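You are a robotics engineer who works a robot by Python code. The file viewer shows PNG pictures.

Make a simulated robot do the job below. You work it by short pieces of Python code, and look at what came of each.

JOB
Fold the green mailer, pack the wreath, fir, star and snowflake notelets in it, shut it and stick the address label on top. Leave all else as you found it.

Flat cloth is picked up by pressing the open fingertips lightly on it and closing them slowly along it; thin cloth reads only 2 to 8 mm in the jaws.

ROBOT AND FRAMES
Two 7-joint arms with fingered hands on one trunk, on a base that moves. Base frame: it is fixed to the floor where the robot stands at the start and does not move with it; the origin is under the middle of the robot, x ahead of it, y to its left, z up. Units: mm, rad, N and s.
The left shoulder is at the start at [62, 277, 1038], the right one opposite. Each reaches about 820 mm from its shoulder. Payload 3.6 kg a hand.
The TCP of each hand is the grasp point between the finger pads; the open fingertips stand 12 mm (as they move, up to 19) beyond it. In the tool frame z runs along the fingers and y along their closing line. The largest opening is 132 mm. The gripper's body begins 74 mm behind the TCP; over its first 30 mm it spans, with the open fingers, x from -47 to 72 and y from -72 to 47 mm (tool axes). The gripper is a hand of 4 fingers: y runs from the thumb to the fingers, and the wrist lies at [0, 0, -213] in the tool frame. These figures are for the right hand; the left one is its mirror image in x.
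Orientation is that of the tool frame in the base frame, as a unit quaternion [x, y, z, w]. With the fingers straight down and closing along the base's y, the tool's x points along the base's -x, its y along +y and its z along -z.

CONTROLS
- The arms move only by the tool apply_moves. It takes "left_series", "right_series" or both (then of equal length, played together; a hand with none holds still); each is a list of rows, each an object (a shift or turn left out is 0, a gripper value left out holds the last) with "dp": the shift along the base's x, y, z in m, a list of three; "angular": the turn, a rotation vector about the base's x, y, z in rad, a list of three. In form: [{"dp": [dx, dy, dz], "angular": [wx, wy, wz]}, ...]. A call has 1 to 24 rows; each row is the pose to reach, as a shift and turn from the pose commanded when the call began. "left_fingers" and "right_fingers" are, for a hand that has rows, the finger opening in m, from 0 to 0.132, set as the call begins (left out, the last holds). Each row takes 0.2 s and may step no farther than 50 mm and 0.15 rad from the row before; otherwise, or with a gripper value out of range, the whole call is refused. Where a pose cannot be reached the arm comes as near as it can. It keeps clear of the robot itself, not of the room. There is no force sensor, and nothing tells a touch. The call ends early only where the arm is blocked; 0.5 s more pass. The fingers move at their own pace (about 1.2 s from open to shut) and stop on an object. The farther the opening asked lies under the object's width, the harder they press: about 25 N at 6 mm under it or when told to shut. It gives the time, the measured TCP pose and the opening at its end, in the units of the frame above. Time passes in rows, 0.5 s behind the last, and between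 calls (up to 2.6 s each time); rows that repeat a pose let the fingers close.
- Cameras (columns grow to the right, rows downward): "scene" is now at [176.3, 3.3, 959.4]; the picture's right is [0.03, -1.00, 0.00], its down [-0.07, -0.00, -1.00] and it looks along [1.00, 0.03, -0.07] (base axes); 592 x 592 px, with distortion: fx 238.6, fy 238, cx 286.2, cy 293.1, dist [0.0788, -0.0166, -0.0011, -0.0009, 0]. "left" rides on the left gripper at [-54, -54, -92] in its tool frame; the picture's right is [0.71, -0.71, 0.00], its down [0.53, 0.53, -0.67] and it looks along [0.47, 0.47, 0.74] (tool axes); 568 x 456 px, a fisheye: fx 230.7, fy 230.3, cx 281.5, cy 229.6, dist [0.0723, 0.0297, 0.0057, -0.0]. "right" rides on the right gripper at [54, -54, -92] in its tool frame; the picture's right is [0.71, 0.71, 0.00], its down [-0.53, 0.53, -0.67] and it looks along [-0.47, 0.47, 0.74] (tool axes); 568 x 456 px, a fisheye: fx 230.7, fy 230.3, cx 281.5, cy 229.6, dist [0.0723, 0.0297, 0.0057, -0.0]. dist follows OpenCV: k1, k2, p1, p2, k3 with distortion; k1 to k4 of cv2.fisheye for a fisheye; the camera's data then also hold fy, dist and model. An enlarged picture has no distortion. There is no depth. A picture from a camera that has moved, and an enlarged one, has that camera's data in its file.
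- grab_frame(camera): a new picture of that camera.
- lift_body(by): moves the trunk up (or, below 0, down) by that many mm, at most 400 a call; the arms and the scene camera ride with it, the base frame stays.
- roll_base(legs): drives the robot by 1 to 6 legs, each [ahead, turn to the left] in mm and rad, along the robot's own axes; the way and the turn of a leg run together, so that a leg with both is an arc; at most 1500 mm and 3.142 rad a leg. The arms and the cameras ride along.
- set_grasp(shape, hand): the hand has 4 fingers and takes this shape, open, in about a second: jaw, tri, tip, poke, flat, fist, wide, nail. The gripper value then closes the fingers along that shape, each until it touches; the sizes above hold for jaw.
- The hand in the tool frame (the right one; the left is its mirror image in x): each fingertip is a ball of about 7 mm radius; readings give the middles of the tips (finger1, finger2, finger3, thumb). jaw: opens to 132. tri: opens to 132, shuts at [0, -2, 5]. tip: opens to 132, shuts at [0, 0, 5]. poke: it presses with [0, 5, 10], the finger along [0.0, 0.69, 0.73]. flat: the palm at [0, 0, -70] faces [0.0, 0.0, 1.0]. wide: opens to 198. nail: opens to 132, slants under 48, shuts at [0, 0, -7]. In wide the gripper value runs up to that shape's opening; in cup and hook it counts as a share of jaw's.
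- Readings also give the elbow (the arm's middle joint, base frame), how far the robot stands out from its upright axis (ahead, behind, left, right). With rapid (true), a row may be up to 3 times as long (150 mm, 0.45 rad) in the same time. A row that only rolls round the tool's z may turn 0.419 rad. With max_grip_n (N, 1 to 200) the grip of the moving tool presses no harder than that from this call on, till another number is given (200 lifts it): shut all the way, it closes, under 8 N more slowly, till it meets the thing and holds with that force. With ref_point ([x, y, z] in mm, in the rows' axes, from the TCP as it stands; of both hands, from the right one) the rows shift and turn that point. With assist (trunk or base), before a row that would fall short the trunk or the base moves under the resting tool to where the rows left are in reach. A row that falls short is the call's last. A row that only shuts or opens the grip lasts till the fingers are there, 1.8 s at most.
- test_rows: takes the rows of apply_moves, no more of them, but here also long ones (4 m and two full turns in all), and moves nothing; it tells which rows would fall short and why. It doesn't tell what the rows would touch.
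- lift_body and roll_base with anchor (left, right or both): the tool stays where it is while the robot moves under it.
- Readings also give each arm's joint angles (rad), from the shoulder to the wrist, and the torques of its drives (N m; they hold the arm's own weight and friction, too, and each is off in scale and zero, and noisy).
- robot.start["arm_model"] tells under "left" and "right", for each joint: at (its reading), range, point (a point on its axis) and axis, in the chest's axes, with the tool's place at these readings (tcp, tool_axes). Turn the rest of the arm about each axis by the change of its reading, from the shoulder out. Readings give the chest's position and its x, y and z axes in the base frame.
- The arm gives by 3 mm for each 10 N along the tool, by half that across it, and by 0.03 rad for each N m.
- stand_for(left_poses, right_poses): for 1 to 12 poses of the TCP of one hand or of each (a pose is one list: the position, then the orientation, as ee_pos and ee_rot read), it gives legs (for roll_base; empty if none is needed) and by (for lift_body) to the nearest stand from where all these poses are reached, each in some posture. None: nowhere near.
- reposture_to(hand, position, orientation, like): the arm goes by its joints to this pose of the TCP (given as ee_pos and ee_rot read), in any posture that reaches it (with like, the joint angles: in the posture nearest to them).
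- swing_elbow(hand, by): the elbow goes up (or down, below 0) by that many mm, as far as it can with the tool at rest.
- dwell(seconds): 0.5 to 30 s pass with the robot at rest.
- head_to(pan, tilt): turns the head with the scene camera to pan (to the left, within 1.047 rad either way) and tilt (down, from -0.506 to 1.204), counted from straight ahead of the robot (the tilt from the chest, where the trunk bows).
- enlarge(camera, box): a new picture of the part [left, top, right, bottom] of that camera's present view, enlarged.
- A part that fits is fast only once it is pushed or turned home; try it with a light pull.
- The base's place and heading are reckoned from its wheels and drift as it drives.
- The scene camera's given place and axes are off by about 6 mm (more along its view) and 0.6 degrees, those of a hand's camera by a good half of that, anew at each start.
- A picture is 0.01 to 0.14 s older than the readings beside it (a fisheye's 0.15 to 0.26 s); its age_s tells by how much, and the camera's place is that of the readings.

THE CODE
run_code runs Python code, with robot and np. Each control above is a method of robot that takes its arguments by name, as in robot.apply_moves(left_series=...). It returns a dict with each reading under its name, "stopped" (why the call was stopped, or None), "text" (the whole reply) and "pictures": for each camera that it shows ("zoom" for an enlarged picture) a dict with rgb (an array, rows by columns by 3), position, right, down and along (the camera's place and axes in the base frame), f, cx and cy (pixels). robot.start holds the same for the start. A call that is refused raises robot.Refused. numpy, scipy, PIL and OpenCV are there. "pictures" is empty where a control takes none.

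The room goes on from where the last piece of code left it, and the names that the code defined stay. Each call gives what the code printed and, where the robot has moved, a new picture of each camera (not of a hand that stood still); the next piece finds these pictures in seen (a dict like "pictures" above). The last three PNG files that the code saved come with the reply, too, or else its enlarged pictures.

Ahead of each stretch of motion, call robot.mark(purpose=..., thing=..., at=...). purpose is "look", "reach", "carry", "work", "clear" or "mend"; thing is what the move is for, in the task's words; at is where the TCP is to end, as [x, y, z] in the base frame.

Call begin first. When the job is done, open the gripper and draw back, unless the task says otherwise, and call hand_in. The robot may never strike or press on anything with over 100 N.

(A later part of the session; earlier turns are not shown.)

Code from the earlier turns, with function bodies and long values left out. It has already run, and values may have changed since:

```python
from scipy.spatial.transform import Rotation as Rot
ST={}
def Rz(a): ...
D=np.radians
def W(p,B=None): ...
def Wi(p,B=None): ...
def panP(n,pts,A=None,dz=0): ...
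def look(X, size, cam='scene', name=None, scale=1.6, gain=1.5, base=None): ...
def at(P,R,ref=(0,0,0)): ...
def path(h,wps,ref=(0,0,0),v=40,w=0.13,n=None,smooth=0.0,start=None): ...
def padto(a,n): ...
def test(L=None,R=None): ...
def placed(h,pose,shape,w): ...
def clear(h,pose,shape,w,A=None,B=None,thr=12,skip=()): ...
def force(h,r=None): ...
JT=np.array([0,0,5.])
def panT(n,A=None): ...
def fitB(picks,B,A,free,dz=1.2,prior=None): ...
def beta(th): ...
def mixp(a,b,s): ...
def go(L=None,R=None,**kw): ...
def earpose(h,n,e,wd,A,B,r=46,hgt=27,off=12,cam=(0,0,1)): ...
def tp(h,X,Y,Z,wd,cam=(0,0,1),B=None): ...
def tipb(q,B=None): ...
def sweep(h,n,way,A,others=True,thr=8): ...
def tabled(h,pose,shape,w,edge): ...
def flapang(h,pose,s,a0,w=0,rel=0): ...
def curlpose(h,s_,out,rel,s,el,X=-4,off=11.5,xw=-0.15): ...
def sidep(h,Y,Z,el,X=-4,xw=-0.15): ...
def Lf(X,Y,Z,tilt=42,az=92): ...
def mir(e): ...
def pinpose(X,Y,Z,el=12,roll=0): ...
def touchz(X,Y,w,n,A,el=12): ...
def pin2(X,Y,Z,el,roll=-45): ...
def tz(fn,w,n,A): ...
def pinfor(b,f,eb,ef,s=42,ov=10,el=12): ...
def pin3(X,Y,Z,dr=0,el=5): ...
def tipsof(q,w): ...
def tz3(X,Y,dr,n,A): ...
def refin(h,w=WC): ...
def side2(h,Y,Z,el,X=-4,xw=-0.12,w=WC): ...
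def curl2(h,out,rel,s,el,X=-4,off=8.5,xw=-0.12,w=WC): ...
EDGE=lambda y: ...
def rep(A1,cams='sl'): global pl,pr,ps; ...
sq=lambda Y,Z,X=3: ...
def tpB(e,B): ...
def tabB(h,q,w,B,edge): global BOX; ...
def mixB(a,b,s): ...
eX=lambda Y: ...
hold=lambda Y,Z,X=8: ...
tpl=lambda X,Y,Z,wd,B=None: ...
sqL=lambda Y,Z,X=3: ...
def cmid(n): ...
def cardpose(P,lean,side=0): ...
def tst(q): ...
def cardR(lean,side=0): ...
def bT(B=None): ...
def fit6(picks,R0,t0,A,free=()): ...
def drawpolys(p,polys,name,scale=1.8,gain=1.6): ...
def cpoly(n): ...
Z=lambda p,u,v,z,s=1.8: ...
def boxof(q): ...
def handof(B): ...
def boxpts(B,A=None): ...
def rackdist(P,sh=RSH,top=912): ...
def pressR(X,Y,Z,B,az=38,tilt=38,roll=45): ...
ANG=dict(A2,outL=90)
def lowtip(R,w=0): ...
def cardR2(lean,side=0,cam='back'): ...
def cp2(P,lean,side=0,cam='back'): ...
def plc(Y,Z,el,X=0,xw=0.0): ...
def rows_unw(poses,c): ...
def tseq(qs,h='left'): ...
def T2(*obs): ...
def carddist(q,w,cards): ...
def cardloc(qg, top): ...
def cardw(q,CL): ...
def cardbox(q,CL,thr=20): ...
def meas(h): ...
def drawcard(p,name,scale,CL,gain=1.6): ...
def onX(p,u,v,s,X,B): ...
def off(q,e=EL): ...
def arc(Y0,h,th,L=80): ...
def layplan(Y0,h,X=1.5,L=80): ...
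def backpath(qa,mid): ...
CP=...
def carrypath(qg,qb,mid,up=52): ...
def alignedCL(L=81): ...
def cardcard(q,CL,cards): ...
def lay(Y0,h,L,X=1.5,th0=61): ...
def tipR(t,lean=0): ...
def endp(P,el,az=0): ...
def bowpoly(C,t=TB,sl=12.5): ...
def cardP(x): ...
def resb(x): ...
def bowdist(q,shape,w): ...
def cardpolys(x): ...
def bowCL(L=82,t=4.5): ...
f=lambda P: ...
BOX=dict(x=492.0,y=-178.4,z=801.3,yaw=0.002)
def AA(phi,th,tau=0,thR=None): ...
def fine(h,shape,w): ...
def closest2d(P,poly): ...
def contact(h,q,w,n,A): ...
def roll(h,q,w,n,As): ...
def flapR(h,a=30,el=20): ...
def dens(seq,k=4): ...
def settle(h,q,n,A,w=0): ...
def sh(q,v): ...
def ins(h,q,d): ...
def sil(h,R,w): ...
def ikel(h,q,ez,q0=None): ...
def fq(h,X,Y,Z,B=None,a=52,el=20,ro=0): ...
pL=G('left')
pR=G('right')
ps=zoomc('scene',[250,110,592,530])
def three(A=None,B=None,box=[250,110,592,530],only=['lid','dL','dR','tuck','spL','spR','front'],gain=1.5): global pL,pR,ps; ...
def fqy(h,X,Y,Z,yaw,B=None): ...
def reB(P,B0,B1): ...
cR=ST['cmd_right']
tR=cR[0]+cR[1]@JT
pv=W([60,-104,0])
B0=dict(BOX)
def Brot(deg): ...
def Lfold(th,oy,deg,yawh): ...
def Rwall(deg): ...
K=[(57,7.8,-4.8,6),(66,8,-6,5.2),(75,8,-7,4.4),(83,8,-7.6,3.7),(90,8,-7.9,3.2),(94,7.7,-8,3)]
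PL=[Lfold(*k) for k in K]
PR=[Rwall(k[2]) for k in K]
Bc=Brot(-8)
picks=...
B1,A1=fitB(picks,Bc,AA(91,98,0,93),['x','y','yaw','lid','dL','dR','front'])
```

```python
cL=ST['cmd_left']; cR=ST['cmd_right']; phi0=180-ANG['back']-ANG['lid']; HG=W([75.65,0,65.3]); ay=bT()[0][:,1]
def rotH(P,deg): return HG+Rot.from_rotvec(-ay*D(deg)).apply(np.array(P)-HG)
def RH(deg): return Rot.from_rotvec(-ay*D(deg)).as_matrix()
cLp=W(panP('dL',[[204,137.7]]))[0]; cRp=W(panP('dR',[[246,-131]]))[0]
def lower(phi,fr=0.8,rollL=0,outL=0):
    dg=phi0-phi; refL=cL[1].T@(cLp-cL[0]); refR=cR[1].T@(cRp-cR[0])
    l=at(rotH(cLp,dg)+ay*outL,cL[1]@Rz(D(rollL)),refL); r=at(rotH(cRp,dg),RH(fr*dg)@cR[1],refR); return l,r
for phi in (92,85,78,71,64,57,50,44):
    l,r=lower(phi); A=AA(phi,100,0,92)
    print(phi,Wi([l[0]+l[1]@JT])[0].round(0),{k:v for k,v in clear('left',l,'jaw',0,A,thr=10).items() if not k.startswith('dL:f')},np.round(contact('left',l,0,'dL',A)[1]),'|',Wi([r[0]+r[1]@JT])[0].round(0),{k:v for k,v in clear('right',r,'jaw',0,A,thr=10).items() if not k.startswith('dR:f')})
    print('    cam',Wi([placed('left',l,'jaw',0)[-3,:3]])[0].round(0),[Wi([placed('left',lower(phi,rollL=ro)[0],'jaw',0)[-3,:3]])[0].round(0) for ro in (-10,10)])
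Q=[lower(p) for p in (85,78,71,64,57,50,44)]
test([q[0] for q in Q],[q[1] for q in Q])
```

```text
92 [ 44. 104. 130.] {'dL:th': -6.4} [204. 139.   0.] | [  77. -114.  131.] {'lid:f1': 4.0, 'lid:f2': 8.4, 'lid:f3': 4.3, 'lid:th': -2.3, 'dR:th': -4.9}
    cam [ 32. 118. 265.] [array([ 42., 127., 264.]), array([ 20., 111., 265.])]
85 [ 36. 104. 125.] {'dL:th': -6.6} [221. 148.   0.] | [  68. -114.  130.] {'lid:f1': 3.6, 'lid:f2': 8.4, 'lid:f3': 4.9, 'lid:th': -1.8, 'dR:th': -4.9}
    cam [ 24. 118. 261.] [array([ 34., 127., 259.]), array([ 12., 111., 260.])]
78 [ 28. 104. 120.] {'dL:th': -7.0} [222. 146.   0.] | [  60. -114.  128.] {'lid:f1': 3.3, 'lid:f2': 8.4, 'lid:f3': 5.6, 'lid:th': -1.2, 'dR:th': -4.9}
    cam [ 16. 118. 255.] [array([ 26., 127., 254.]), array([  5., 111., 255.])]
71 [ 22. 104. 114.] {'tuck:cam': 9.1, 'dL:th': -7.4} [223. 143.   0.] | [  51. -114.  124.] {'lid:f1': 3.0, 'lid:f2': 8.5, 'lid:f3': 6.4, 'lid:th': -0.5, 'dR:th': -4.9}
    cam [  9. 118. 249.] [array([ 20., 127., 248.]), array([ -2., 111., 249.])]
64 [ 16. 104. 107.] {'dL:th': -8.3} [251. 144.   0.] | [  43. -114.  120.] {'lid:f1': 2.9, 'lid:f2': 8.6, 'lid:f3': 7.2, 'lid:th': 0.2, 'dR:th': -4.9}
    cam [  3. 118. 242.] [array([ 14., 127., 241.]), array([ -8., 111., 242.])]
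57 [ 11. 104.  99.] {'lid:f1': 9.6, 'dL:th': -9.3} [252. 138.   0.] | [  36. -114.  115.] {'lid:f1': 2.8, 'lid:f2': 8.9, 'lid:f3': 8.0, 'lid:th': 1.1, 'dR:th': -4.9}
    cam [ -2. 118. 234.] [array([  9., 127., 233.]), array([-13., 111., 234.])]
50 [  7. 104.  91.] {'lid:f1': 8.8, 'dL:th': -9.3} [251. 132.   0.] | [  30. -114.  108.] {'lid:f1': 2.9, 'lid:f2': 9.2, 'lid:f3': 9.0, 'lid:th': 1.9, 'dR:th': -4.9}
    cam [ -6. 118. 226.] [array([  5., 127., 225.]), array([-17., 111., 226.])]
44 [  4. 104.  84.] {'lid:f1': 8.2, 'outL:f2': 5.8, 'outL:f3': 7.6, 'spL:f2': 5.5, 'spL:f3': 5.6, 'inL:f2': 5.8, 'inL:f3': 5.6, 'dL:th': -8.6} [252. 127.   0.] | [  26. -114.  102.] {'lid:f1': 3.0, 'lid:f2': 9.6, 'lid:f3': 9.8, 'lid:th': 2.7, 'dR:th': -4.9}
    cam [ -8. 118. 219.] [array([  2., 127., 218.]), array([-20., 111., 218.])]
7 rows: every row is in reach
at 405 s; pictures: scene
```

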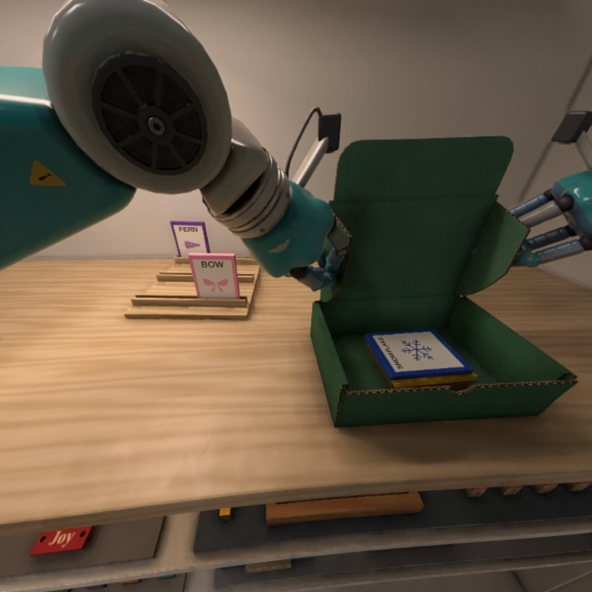

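```python
Q=[lower(p) for p in (89,84,79,74,69,64)]
robot.mark(purpose='work',thing='lid and dust flaps of the mailer',at=Q[-1][0][0].round().tolist())
r=go([q[0] for q in Q],[q[1] for q in Q])
print(force('left').round(1),force('right').round(1))
three(AA(64,101,0,92))
```

```text
6 rows: every row is in reach
left pos [518.4, -73.8, 912.3] err [-0.797 -1.281  0.879] rot err [-0.004, 0.001, 0.005] w 0.1 elbow [359.9, 312.7, 964.9] 
   q [0.728, 0.265, -0.963, 1.951, -2.733, 1.257, -0.29] tau [11.2, -1.29, 2.2, 3.04, -0.19, -0.61, 0.01] 
   tips tool [[-5.8, -0.2, 4.2], [0.6, 4.8, 5.0], [5.7, 0.0, 6.2], [0.1, -4.5, 4.8]] 
   tips box [[19.4, 103.4, 111.3], [15.7, 106.8, 104.8], [10.5, 102.1, 103.8], [13.3, 99.5, 110.0]]
right pos [557.0, -294.7, 923.2] err [-0.507  0.218 -0.41 ] rot err [-0.001, -0.0, 0.003] w 0.0 elbow [205.7, -582.9, 1132.6] 
   q [0.332, 1.428, -0.787, 2.059, 1.562, -0.134, 1.614] tau [7.83, 9.76, 6.92, 0.15, 0.22, 0.42, -0.07] 
   tips tool [[6.8, -0.4, 4.9], [0.9, 5.2, 5.9], [-7.2, 0.3, 6.9], [0.0, -3.9, 6.2]] 
   tips box [[46.7, -113.6, 125.3], [46.6, -117.4, 118.0], [40.2, -112.7, 112.7], [42.0, -109.9, 120.4]]
t 406.3 chest [108.9, -0.7, 1184.6] stopped None
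[-2.7  5.7  2.4] [-8.1 -3.4  2.8]
at 406 s; pictures: scene, right, left, o1.png, o2.png, o3.png
```

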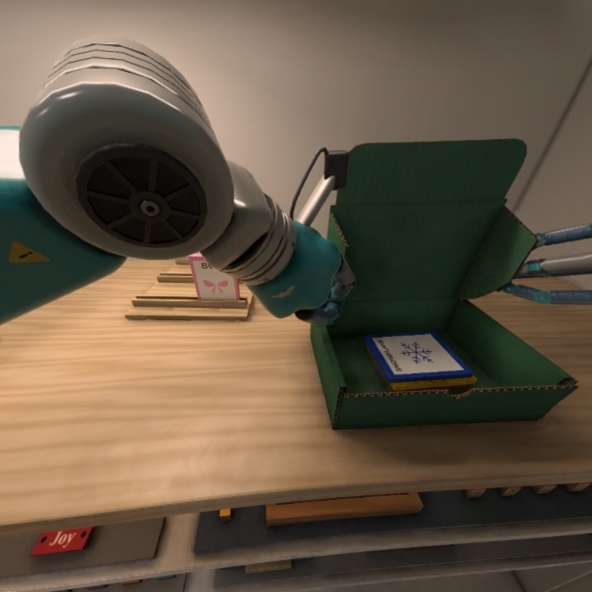

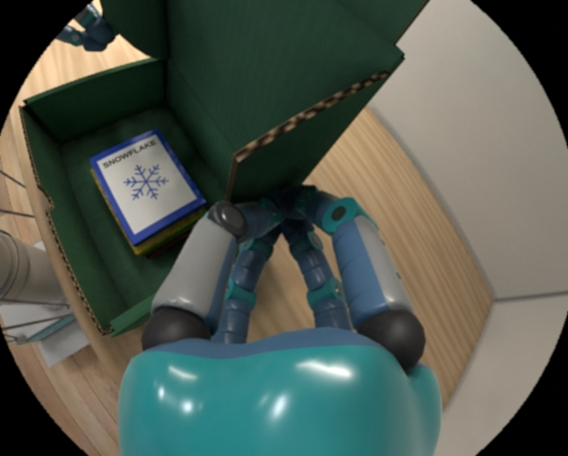

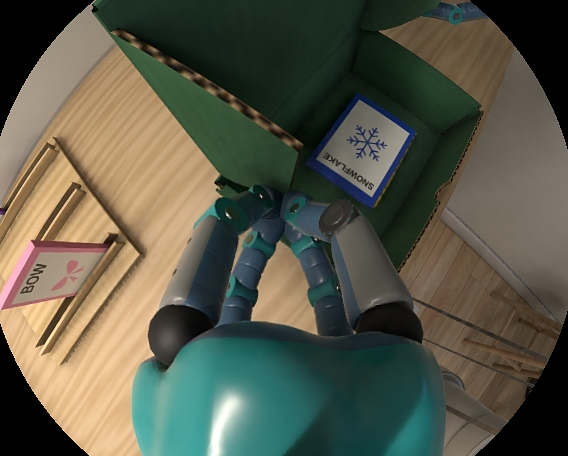

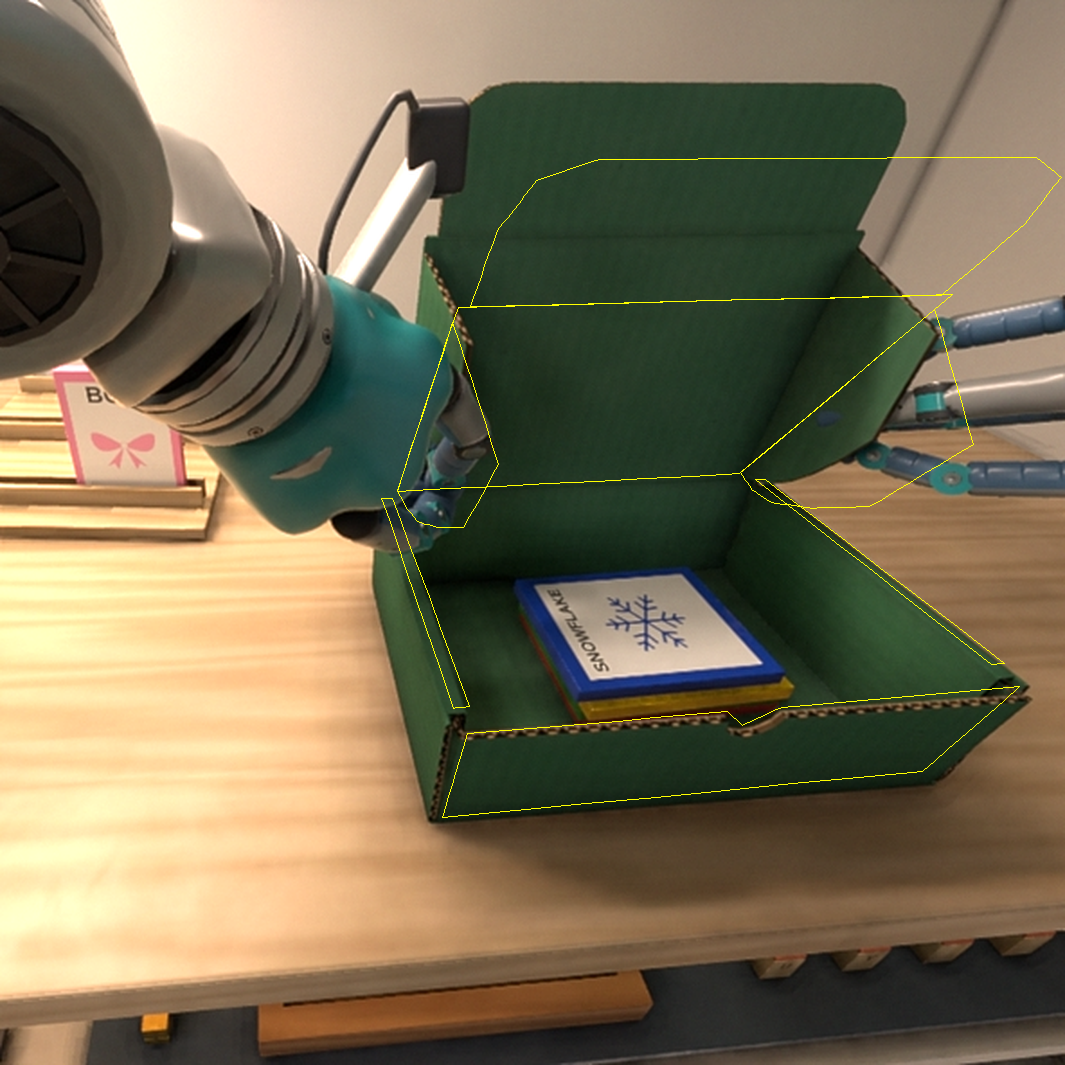

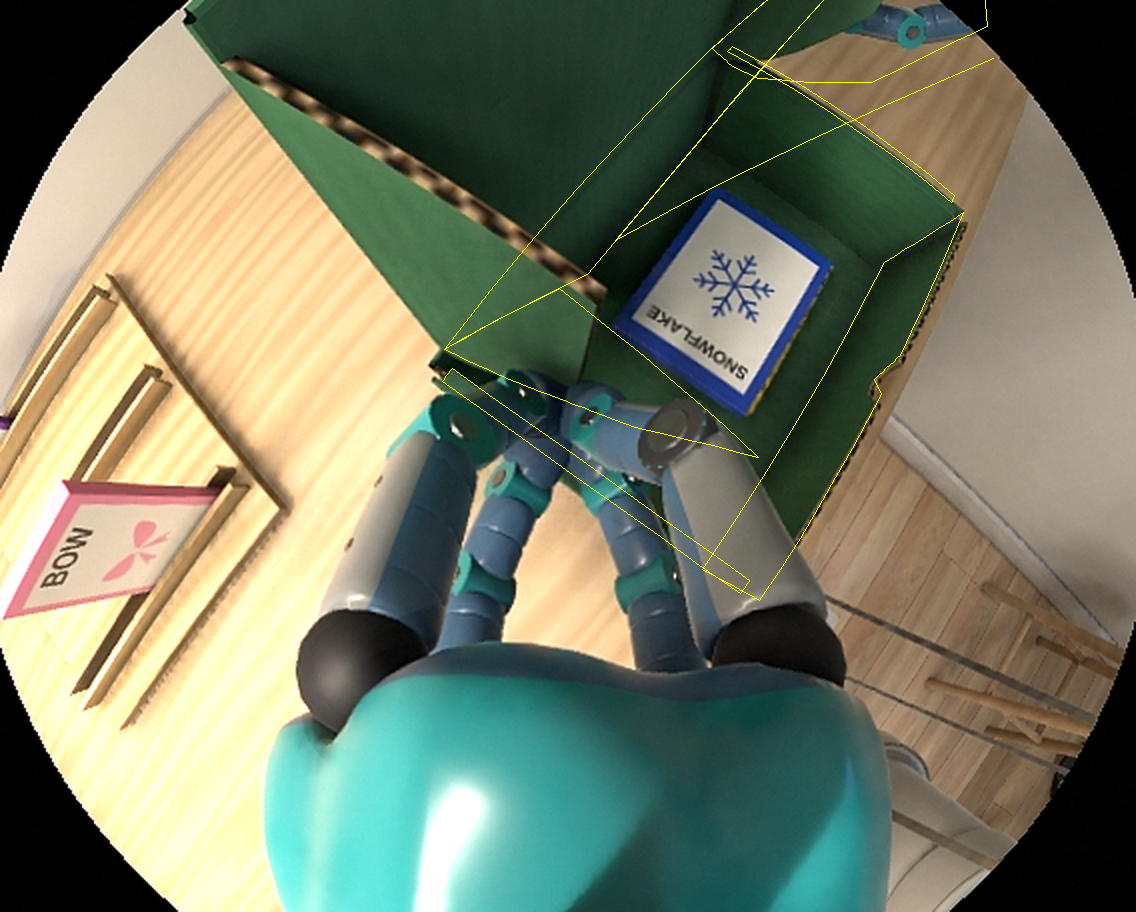

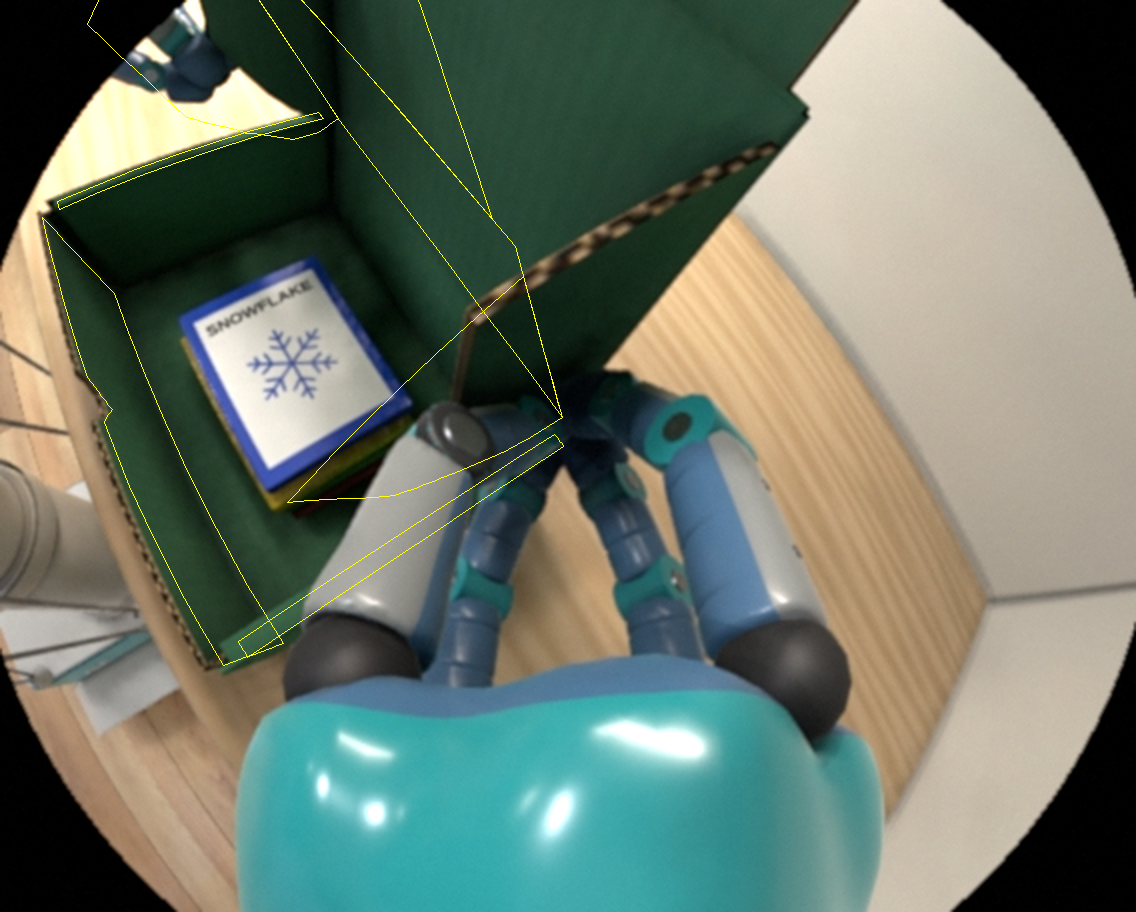

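```python
picks=[(ps,461,735,1.8,'front',(-135.7,110.5),0),(ps,750,731,1.8,'front',(-125,0),0),(ps,1028,698,1.8,'front',(-135.7,-110.5),0),(ps,427,238,1.8,'lid',(276,102.8),0),(ps,862,232,1.8,'lid',(276,-102.8),0),
 (ps,470,344,1.8,'dL',(249.5,158),0),(ps,939,333,1.8,'dR',(249.5,-158),0),
 (pL,873,385,2,'front',(-125,0),0),(pL,965,224,2,'front',(-135.7,-110.5),0),(pL,602,299,2,'dL',(249.5,158),0),(pL,229,63,2,'dL',(268,102.8),0),
 (pR,107,410,2,'front',(-125,0),0),(pR,42,214,2,'front',(-135.7,110.5),0),(pR,212,668,2,'front',(-135.7,-110.5),0),(pR,470,318,2,'dR',(249.5,-158),0),(pR,775,148,2,'dR',(268,-102.8),0),(pR,806,110,2,'lid',(276,-102.8),0)]
B1,A1=fitB(picks,BOX,AA(85,92,0,93),['x','y','yaw','lid','dL','dR','front'])
BOX.update(B1); ANG.update(A1)
for h,n in (('left','dL'),('right','dR')):
    print(h,Wi([meas(h)[0]+meas(h)[1]@JT]).round(1),Wi([ST['cmd_'+h][0]+ST['cmd_'+h][1]@JT]).round(1),contact(h,meas(h),0,n,A1))
z2=look(W([55,-104,70]),50,'scene','z2',1.5,2.5); z1=look(W([60,104,70]),70,'left','z1',1.5,2.5); z3=look(W([60,-104,70]),50,'left','z3',1.5,2.8)
```

```text
{'x': 509.3, 'y': -179.6, 'yaw': 0.0375, 'lid': 5.6, 'dL': 96.8, 'dR': 90.4, 'front': 85.0} res mm [0.6 2.6 1.  0.6 0.3 1.  0.8 1.6 2.6 0.9 1.  0.6 0.8 0.6 0.5 2.2 2.5]
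left [[ 15.3 102.5 107.6]] [[ 16.1 103.7 106.7]] (np.float64(-1.5242100368184996), array([186.813, 152.199,   0.   ]), array([-0.577,  0.773, -0.262]), 0, np.int64(74))
right [[  46.6 -113.8  119.6]] [[  47.1 -114.1  120. ]] (np.float64(-3.7427267900543786), array([ 206.895, -147.168,    0.   ]), array([ 0.031, -1.   , -0.   ]), 3, np.int64(49))
at 406 s; pictures: z2.png, z1.png, z3.png
```

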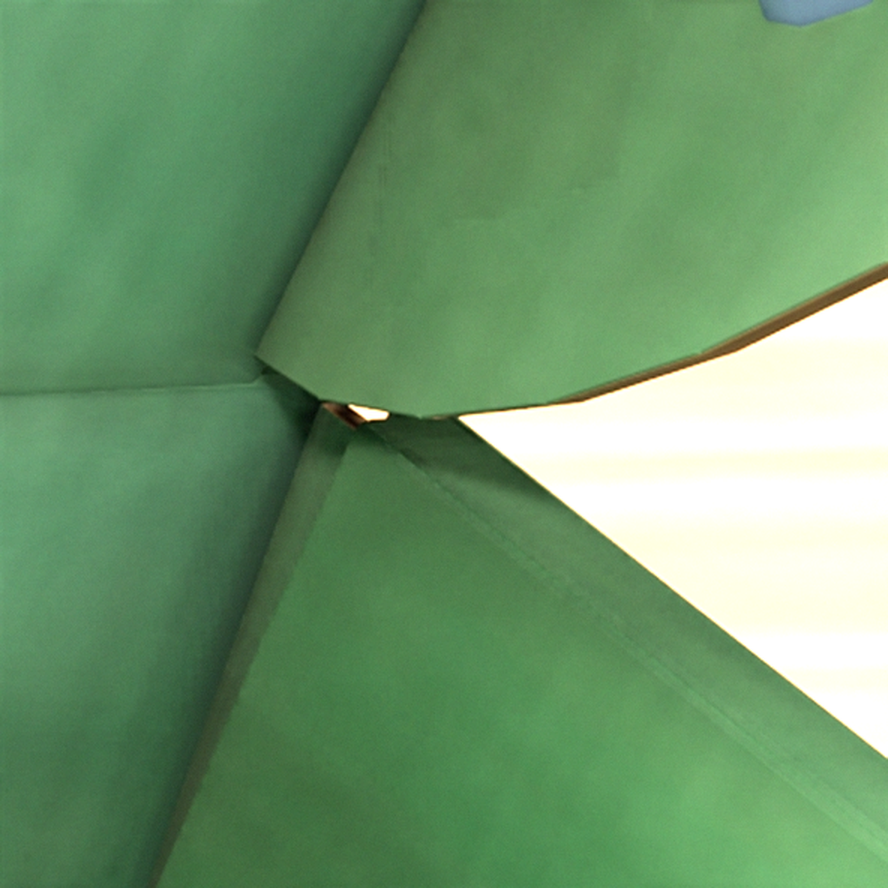

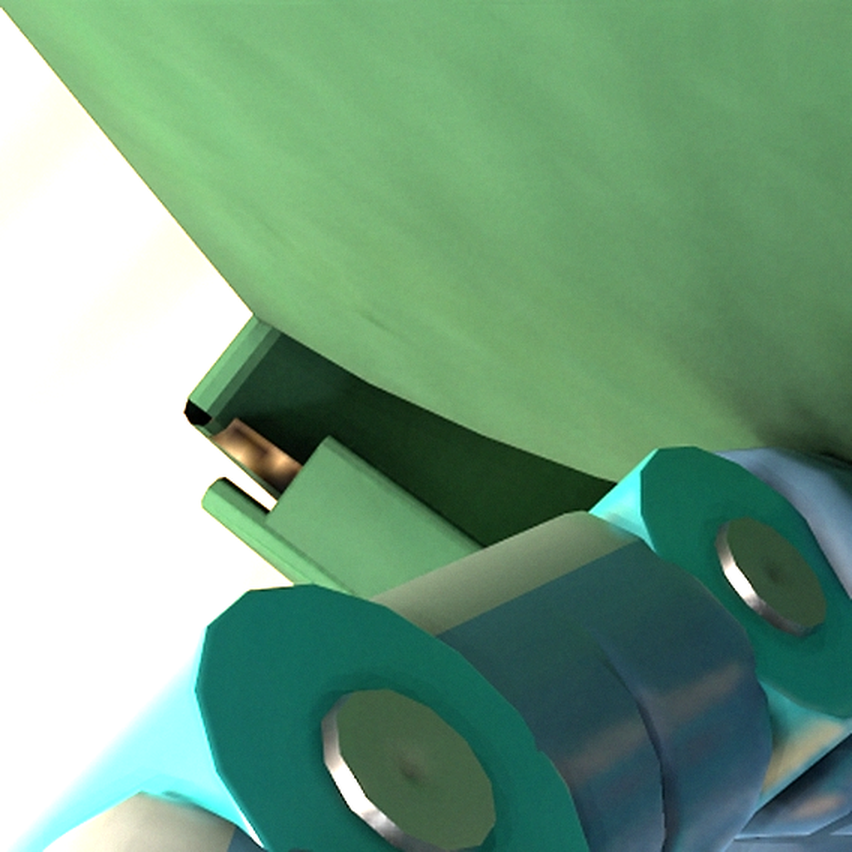

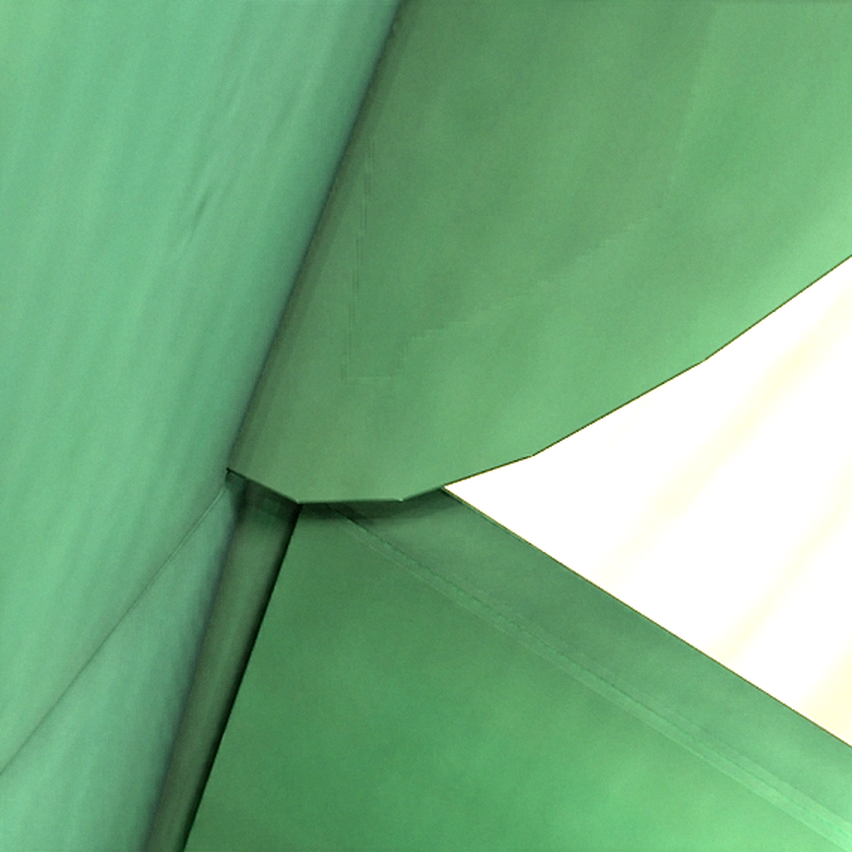

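```python
def pinchR(A,r=98,d=40,g=27,back=0,B=None,side=0):
    R,t=panT('dR',A); P=R@np.array([137.4+r,-102.8-d,0])+t; er=R@[1,0,0]; ed=R@[0,-1,0]; n=R@[0,0,1]
    wd=er*np.cos(D(g))+ed*np.sin(D(g)); cam=er*np.sin(D(g))-ed*np.cos(D(g)); P=P+wd*back+n*side
    return tp('right',P[0],P[1],P[2],wd,cam,B=B)
def tipL(A,r=100,d=35,off=11,a=10,el=35,B=None):
    R,t=panT('dL',A); P=R@np.array([137.4+r,102.8+d,-off])+t
    return fq('left',P[0],P[1],P[2],B,a=a,el=el,ro=0)
cL=ST['cmd_left']; cR=ST['cmd_right']; Af=AA(89,56)
preR=pinchR(Af,back=50); preL=tipL(Af,off=27)
print(Wi([preR[0]+preR[1]@JT]).round(0),Wi([preL[0]+preL[1]@JT]).round(0),clear('right',preR,'jaw',30,Af,thr=25),clear('left',preL,'jaw',0,Af,thr=25))
def via(a,b,s,P): return at(W(P),mixp(a,b,s)[1],JT)
PL=path('left',[via(cL,preL,0.05,[16,125,108])+(9,),via(cL,preL,0.2,[19,150,114])+(12,),via(cL,preL,0.55,[35,168,145]),via(cL,preL,0.85,[58,160,163]),preL],v=20,w=0.12,smooth=0.35)
PR=path('right',[via(cR,preR,0.03,[47,-135,120])+(9,),via(cR,preR,0.12,[50,-160,124])+(12,),via(cR,preR,0.5,[32,-176,165]),via(cR,preR,0.85,[22,-160,200]),preR],v=20,w=0.12,smooth=0.35)
n=max(len(PL),len(PR)); print(len(PL),len(PR))
for l,r in zip(padto(PL,n),padto(PR,n)):
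    print(Wi([l[0]+l[1]@JT])[0].round(0),min([99]+list(clear('left',l,'jaw',0,Af,thr=30).values())),carddist(l,0,CP),'|',Wi([r[0]+r[1]@JT])[0].round(0),min([99]+list(clear('right',r,'jaw',0,Af,thr=30).values())))
AS=[AA(89,56),AA(89,75),AA(89,93),AA(78,93),AA(66,93),AA(54,93),AA(42,93)]
QL=padto(PL,n)[2::3]+[preL]+[tipL(A) for A in AS]; QR=padto(PR,n)[2::3]+[preR]+[pinchR(A) for A in AS]
for A,l,r in zip(AS,QL[-7:],QR[-7:]): print(round(180-A['back']-A['lid']),A['dL'],clear('left',l,'jaw',0,A,thr=15),clear('right',r,'jaw',0,A,thr=20,skip=('dR',)),(r[0]+r[1]@[0,0,-213]).round(0))
print(robot.test_rows(left_series=rows_unw(QL,cL),right_series=rows_unw(QR,cR))['text'].split('\n')[0])
```

```text
[[  21. -138.  207.]] [[ 60. 145. 165.]] {} {'dL:f1': 19.9, 'dL:f2': 23.9, 'dL:f3': 17.1, 'dL:th': 12.3}
9 11
[ 16. 112. 107.] -8.3 {} | [  47. -122.  120.] -6.9
[ 16. 121. 108.] -7.1 {} | [  47. -131.  120.] -8.0
[ 17. 131. 110.] -3.5 {} | [  48. -141.  121.] -8.6
[ 18. 143. 112.] 4.2 {} | [  49. -152.  123.] 1.4
[ 22. 153. 120.] 8.7 {} | [  48. -161.  129.] 10.1
[ 30. 162. 135.] 15.0 {} | [  41. -168.  144.] 15.4
[ 40. 166. 149.] 20.3 {} | [  35. -173.  159.] 20.6
[ 54. 160. 160.] 20.4 {} | [  29. -172.  175.] 21.7
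[ 60. 145. 165.] 12.3 {} | [  25. -165.  189.] 20.7
[ 60. 145. 165.] 12.3 {} | [  22. -155.  201.] 22.6
[ 60. 145. 165.] 12.3 {} | [  21. -138.  207.] 22.5
89 56 {'dL:f1': 3.9, 'dL:f2': 7.9, 'dL:f3': 1.1, 'dL:th': -3.6} {} [ 471. -362. 1157.]
89 75 {'dL:f1': 2.0, 'dL:f2': 7.1, 'dL:f3': 3.0, 'dL:th': -2.1} {} [ 451. -321. 1156.]
89 93 {'dL:f1': 0.3, 'dL:f2': 5.9, 'dL:f3': 4.7, 'dL:th': -0.9} {} [ 445. -278. 1156.]
78 93 {'dL:f1': 0.2, 'dL:f2': 6.0, 'dL:f3': 4.8, 'dL:th': -1.0} {} [ 392. -280. 1124.]
66 93 {'lid:f1': 13.2, 'dL:f1': 0.2, 'dL:f2': 6.0, 'dL:f3': 4.8, 'dL:th': -1.0} {} [ 343. -281. 1077.]
54 93 {'lid:f1': 11.7, 'dL:f1': 0.2, 'dL:f2': 6.1, 'dL:f3': 4.8, 'dL:th': -1.1} {} [ 305. -283. 1021.]
42 93 {'lid:f1': 11.0, 'dL:f1': 0.2, 'dL:f2': 6.2, 'dL:f3': 4.8, 'dL:th': -1.2} {'front:f2': 17.8, 'front:f3': 16.5, 'efR:f2': 17.5, 'outR:f2': 12.4, 'spR:f2': 12.4, 'inR:f2': 15.9} [ 279. -284.  959.]
right hand would fall short: row 9, 10, 11 (row 9: joint 4 at its end (1 is at the shoulder); short by 7.0 mm and 0.052 rad; another posture of the arm reaches the last pose; with assist the robot looks for a place from which the rows are in reach)
at 406 s; pictures: scene
```

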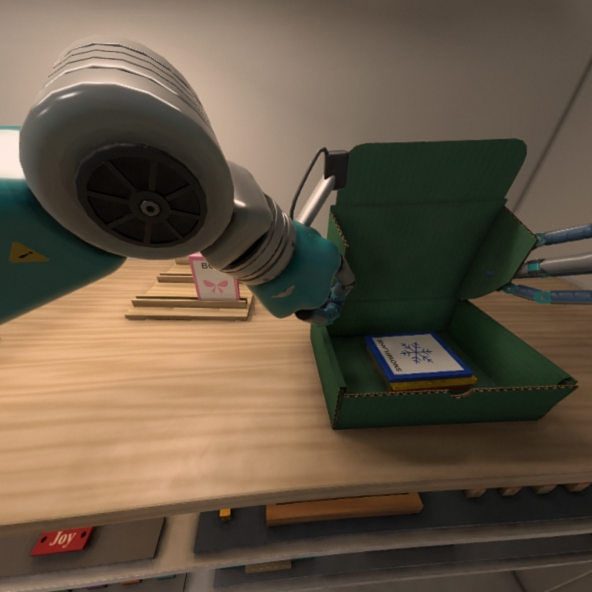

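```python
Bb=dict(BOX,x=BOX['x']+42)
AS2=[(AA(89,56),BOX),(AA(89,75),BOX),(AA(89,93),BOX),(AA(89,93),Bb),(AA(78,93),Bb),(AA(66,93),Bb),(AA(54,93),Bb),(AA(42,93),Bb)]
QL=padto(PL,n)[2::3]+[preL]+[tipL(A,B=B) for A,B in AS2]; QR=padto(PR,n)[2::3]+[preR]+[pinchR(A,B=B) for A,B in AS2]
t=robot.test_rows(left_series=rows_unw(QL,cL),right_series=rows_unw(QR,cR))['text'].split('\n')[0]; print(t)
if t.startswith('every'):
    PL=path('left',[via(cL,preL,0.05,[16,125,108])+(9,),via(cL,preL,0.2,[19,150,114])+(12,),via(cL,preL,0.55,[35,168,145]),via(cL,preL,0.85,[58,160,163]),preL],v=15,w=0.12,smooth=0.35,n=len(PR))
    robot.mark(purpose='mend',thing='dust flaps of the mailer',at=preR[0].round().tolist())
    r=go(PL,PR)
    three(Af)
```

```text
every row is in reach
11 rows: every row is in reach
left pos [563.7, -29.2, 969.6] err [ 0.77  -0.512  0.392] rot err [0.001, 0.005, -0.003] w 0.1 elbow [388.5, 385.7, 1026.4] 
   q [0.874, 0.545, -0.836, 1.798, -1.88, 0.913, -1.044] tau [13.77, 2.48, 3.4, 2.12, 0.1, -0.56, 0.0] 
   tips tool [[-5.8, -0.2, 4.2], [0.6, 4.8, 5.0], [5.7, 0.0, 6.2], [0.1, -4.5, 4.8]] 
   tips box [[64.9, 143.1, 169.3], [63.3, 146.9, 162.3], [56.5, 144.8, 161.5], [57.8, 142.1, 168.1]]
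right pos [532.4, -318.9, 1012.1] err [-1.32  -0.992 -0.541] rot err [-0.001, 0.002, -0.004] w 0.0 elbow [242.4, -576.7, 1218.9] 
   q [0.833, 1.569, -0.778, 2.217, 1.496, -1.047, 2.641] tau [10.35, 8.53, 7.23, -1.62, -0.06, 0.33, -0.09] 
   tips tool [[6.8, -0.4, 4.9], [0.9, 5.2, 5.9], [-7.2, 0.3, 6.9], [0.0, -3.9, 6.2]] 
   tips box [[26.0, -140.1, 208.9], [20.3, -143.7, 204.2], [14.0, -136.9, 202.2], [20.8, -134.9, 206.6]]
t 409.1 chest [109.3, 0.2, 1183.1] stopped None
at 409 s; pictures: scene, right, left, o1.png, o2.png, o3.png
```

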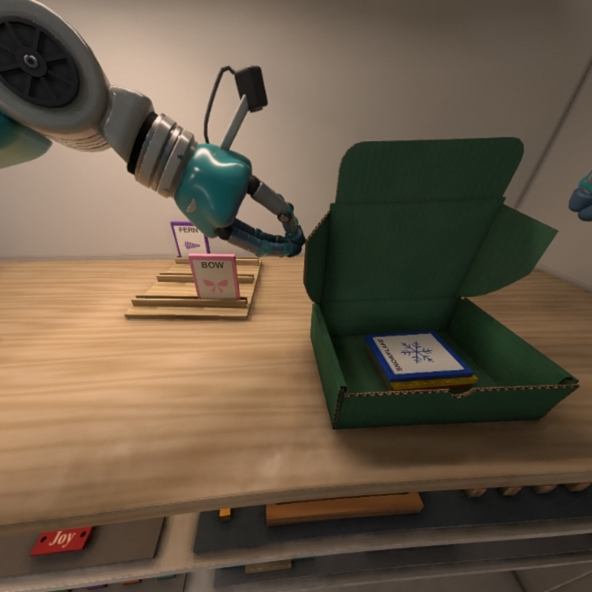

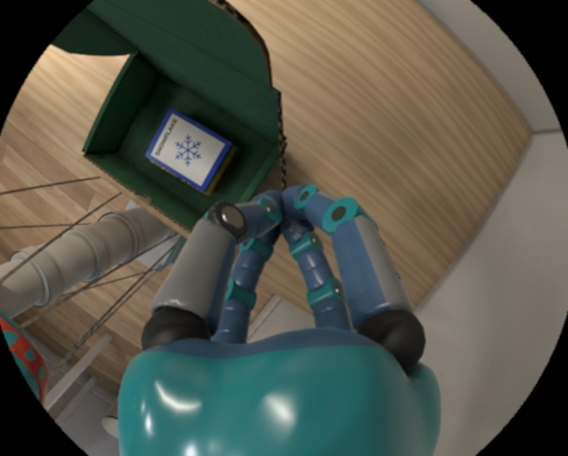

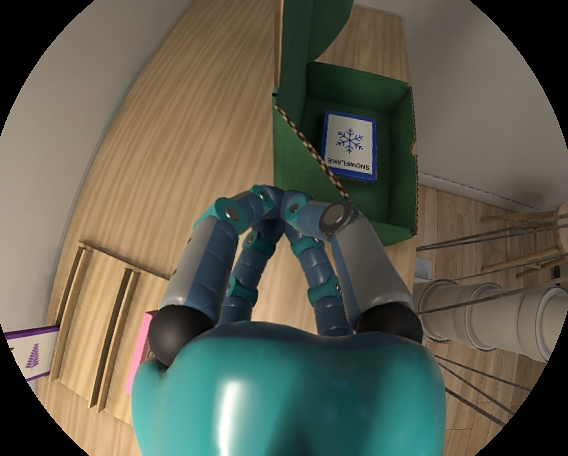

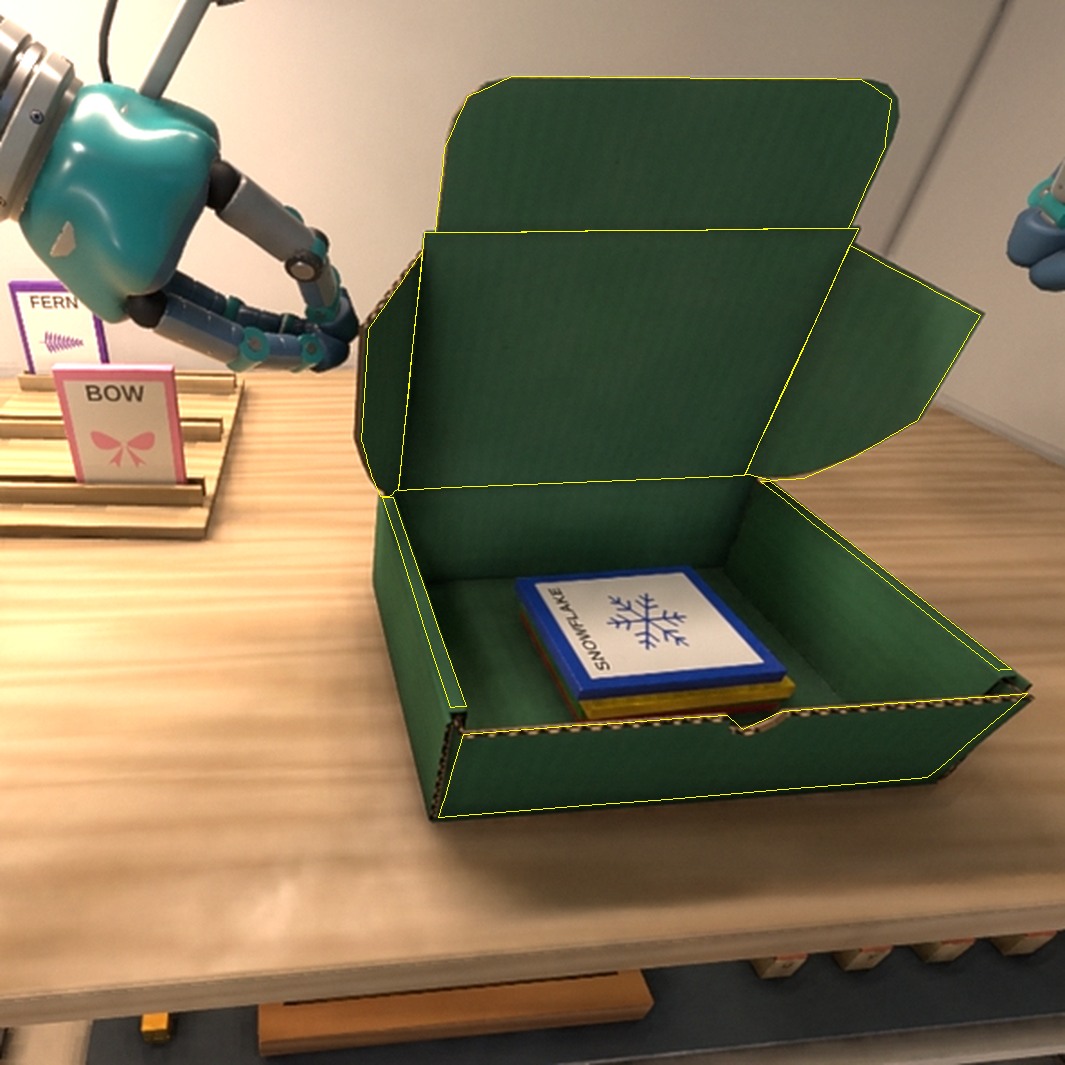

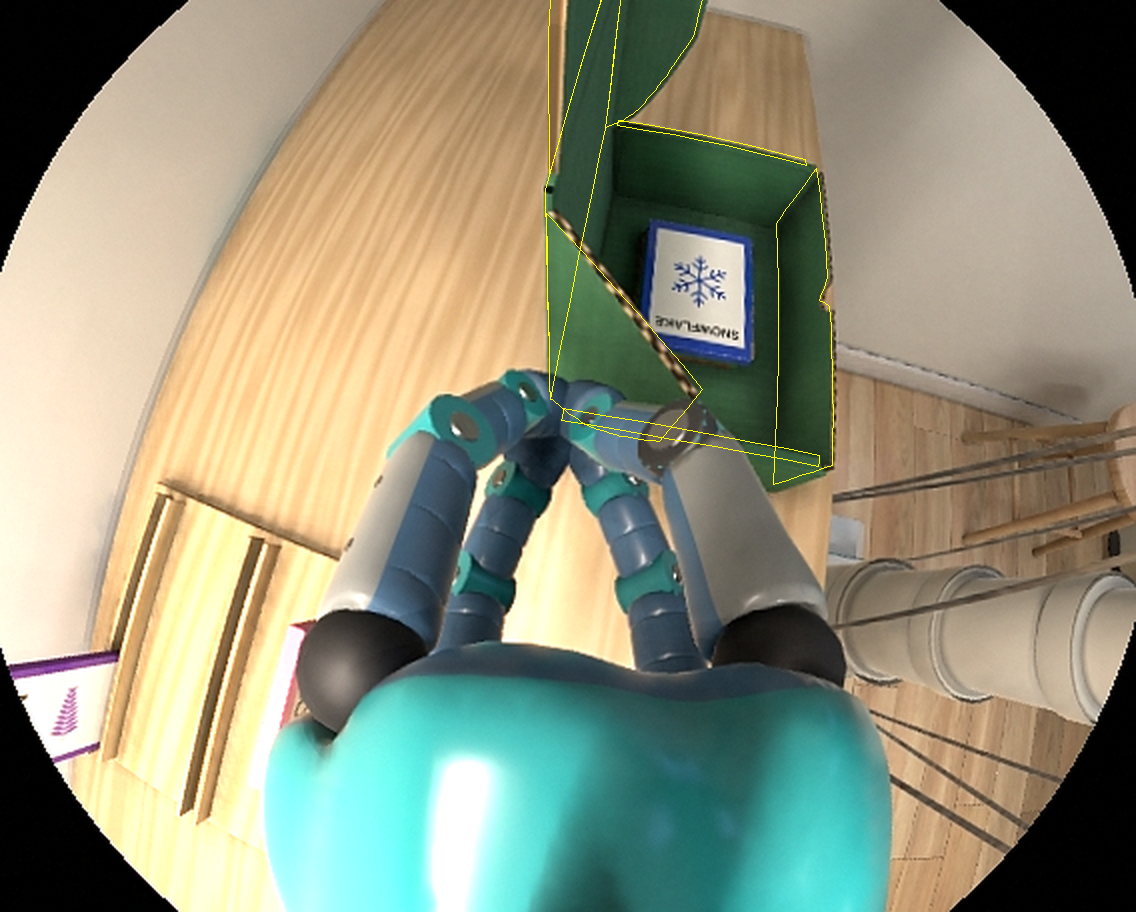

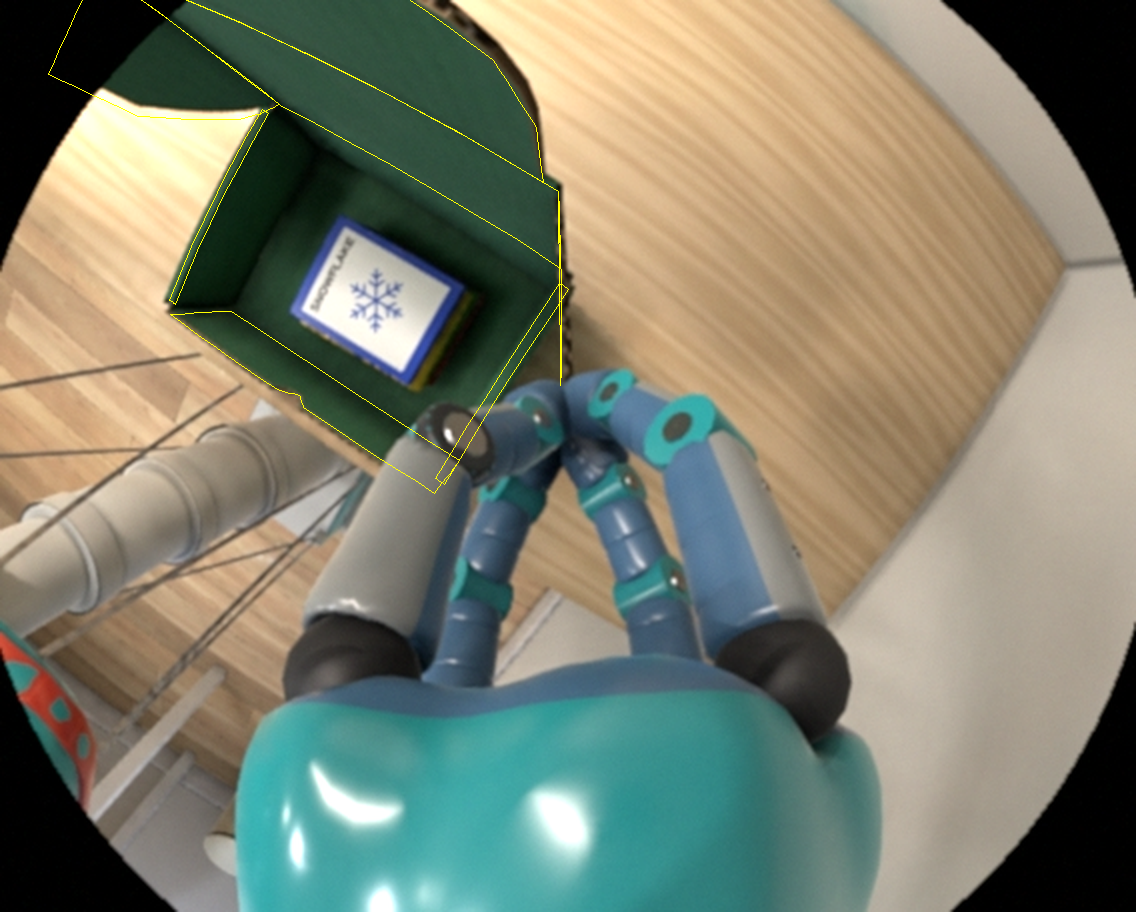

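```python
ANG.update(AA(89,53,0,55)); BOX['y']-=0.7
PR=[pinchR(ANG,back=b) for b in (45,34,20,8,0)]; PL=[tipL(ANG,off=o) for o in (25,23,21,19,18)]
print([clear('right',r,'jaw',28,ANG) for r in PR], clear('left',PL[-1],'jaw',0,ANG))
robot.mark(purpose='reach',thing='right dust flap of the mailer',at=PR[-1][0].round().tolist())
r=go(PL,PR,rf=28,max_grip_n=200,quiet=True)
if r:
    r=go(None,[PR[-1]],rf=0,max_grip_n=22)
    three()
```

```text
[{}, {}, {'dR:f1': 6.8, 'dR:f2': 8.0, 'dR:f3': 8.0, 'dR:th': 6.8}, {'dR:f1': 6.3, 'dR:f2': 6.4, 'dR:f3': 6.4, 'dR:th': 6.3}, {'dR:f1': 6.3, 'dR:f2': 6.3, 'dR:f3': 6.3, 'dR:th': 6.3}] {'dL:f1': 11.2, 'dL:f3': 7.8, 'dL:th': 2.8}
5 rows: every row is in reach
1 rows: every row is in reach
right pos [551.5, -306.6, 967.0] err [-1.763 -0.82  -1.433] rot err [-0.001, 0.006, -0.007] w 3.4 elbow [264.6, -569.9, 1179.4] 
   q [0.805, 1.435, -0.843, 2.145, 1.361, -1.033, 2.644] tau [10.54, 8.4, 7.45, -0.67, -0.11, 0.49, -0.06] 
   tips tool [[7.4, 0.0, 5.5], [-0.5, 7.7, 5.7], [-7.2, 0.0, 5.4], [-0.3, -7.3, 4.8]] 
   tips box [[46.3, -128.0, 163.3], [38.3, -133.5, 158.0], [32.9, -124.8, 158.5], [39.8, -119.6, 163.7]]
t 412.0 chest [109.8, 0.2, 1183.1] stopped None
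at 412 s; pictures: scene, right, left, o1.png, o2.png, o3.png
```

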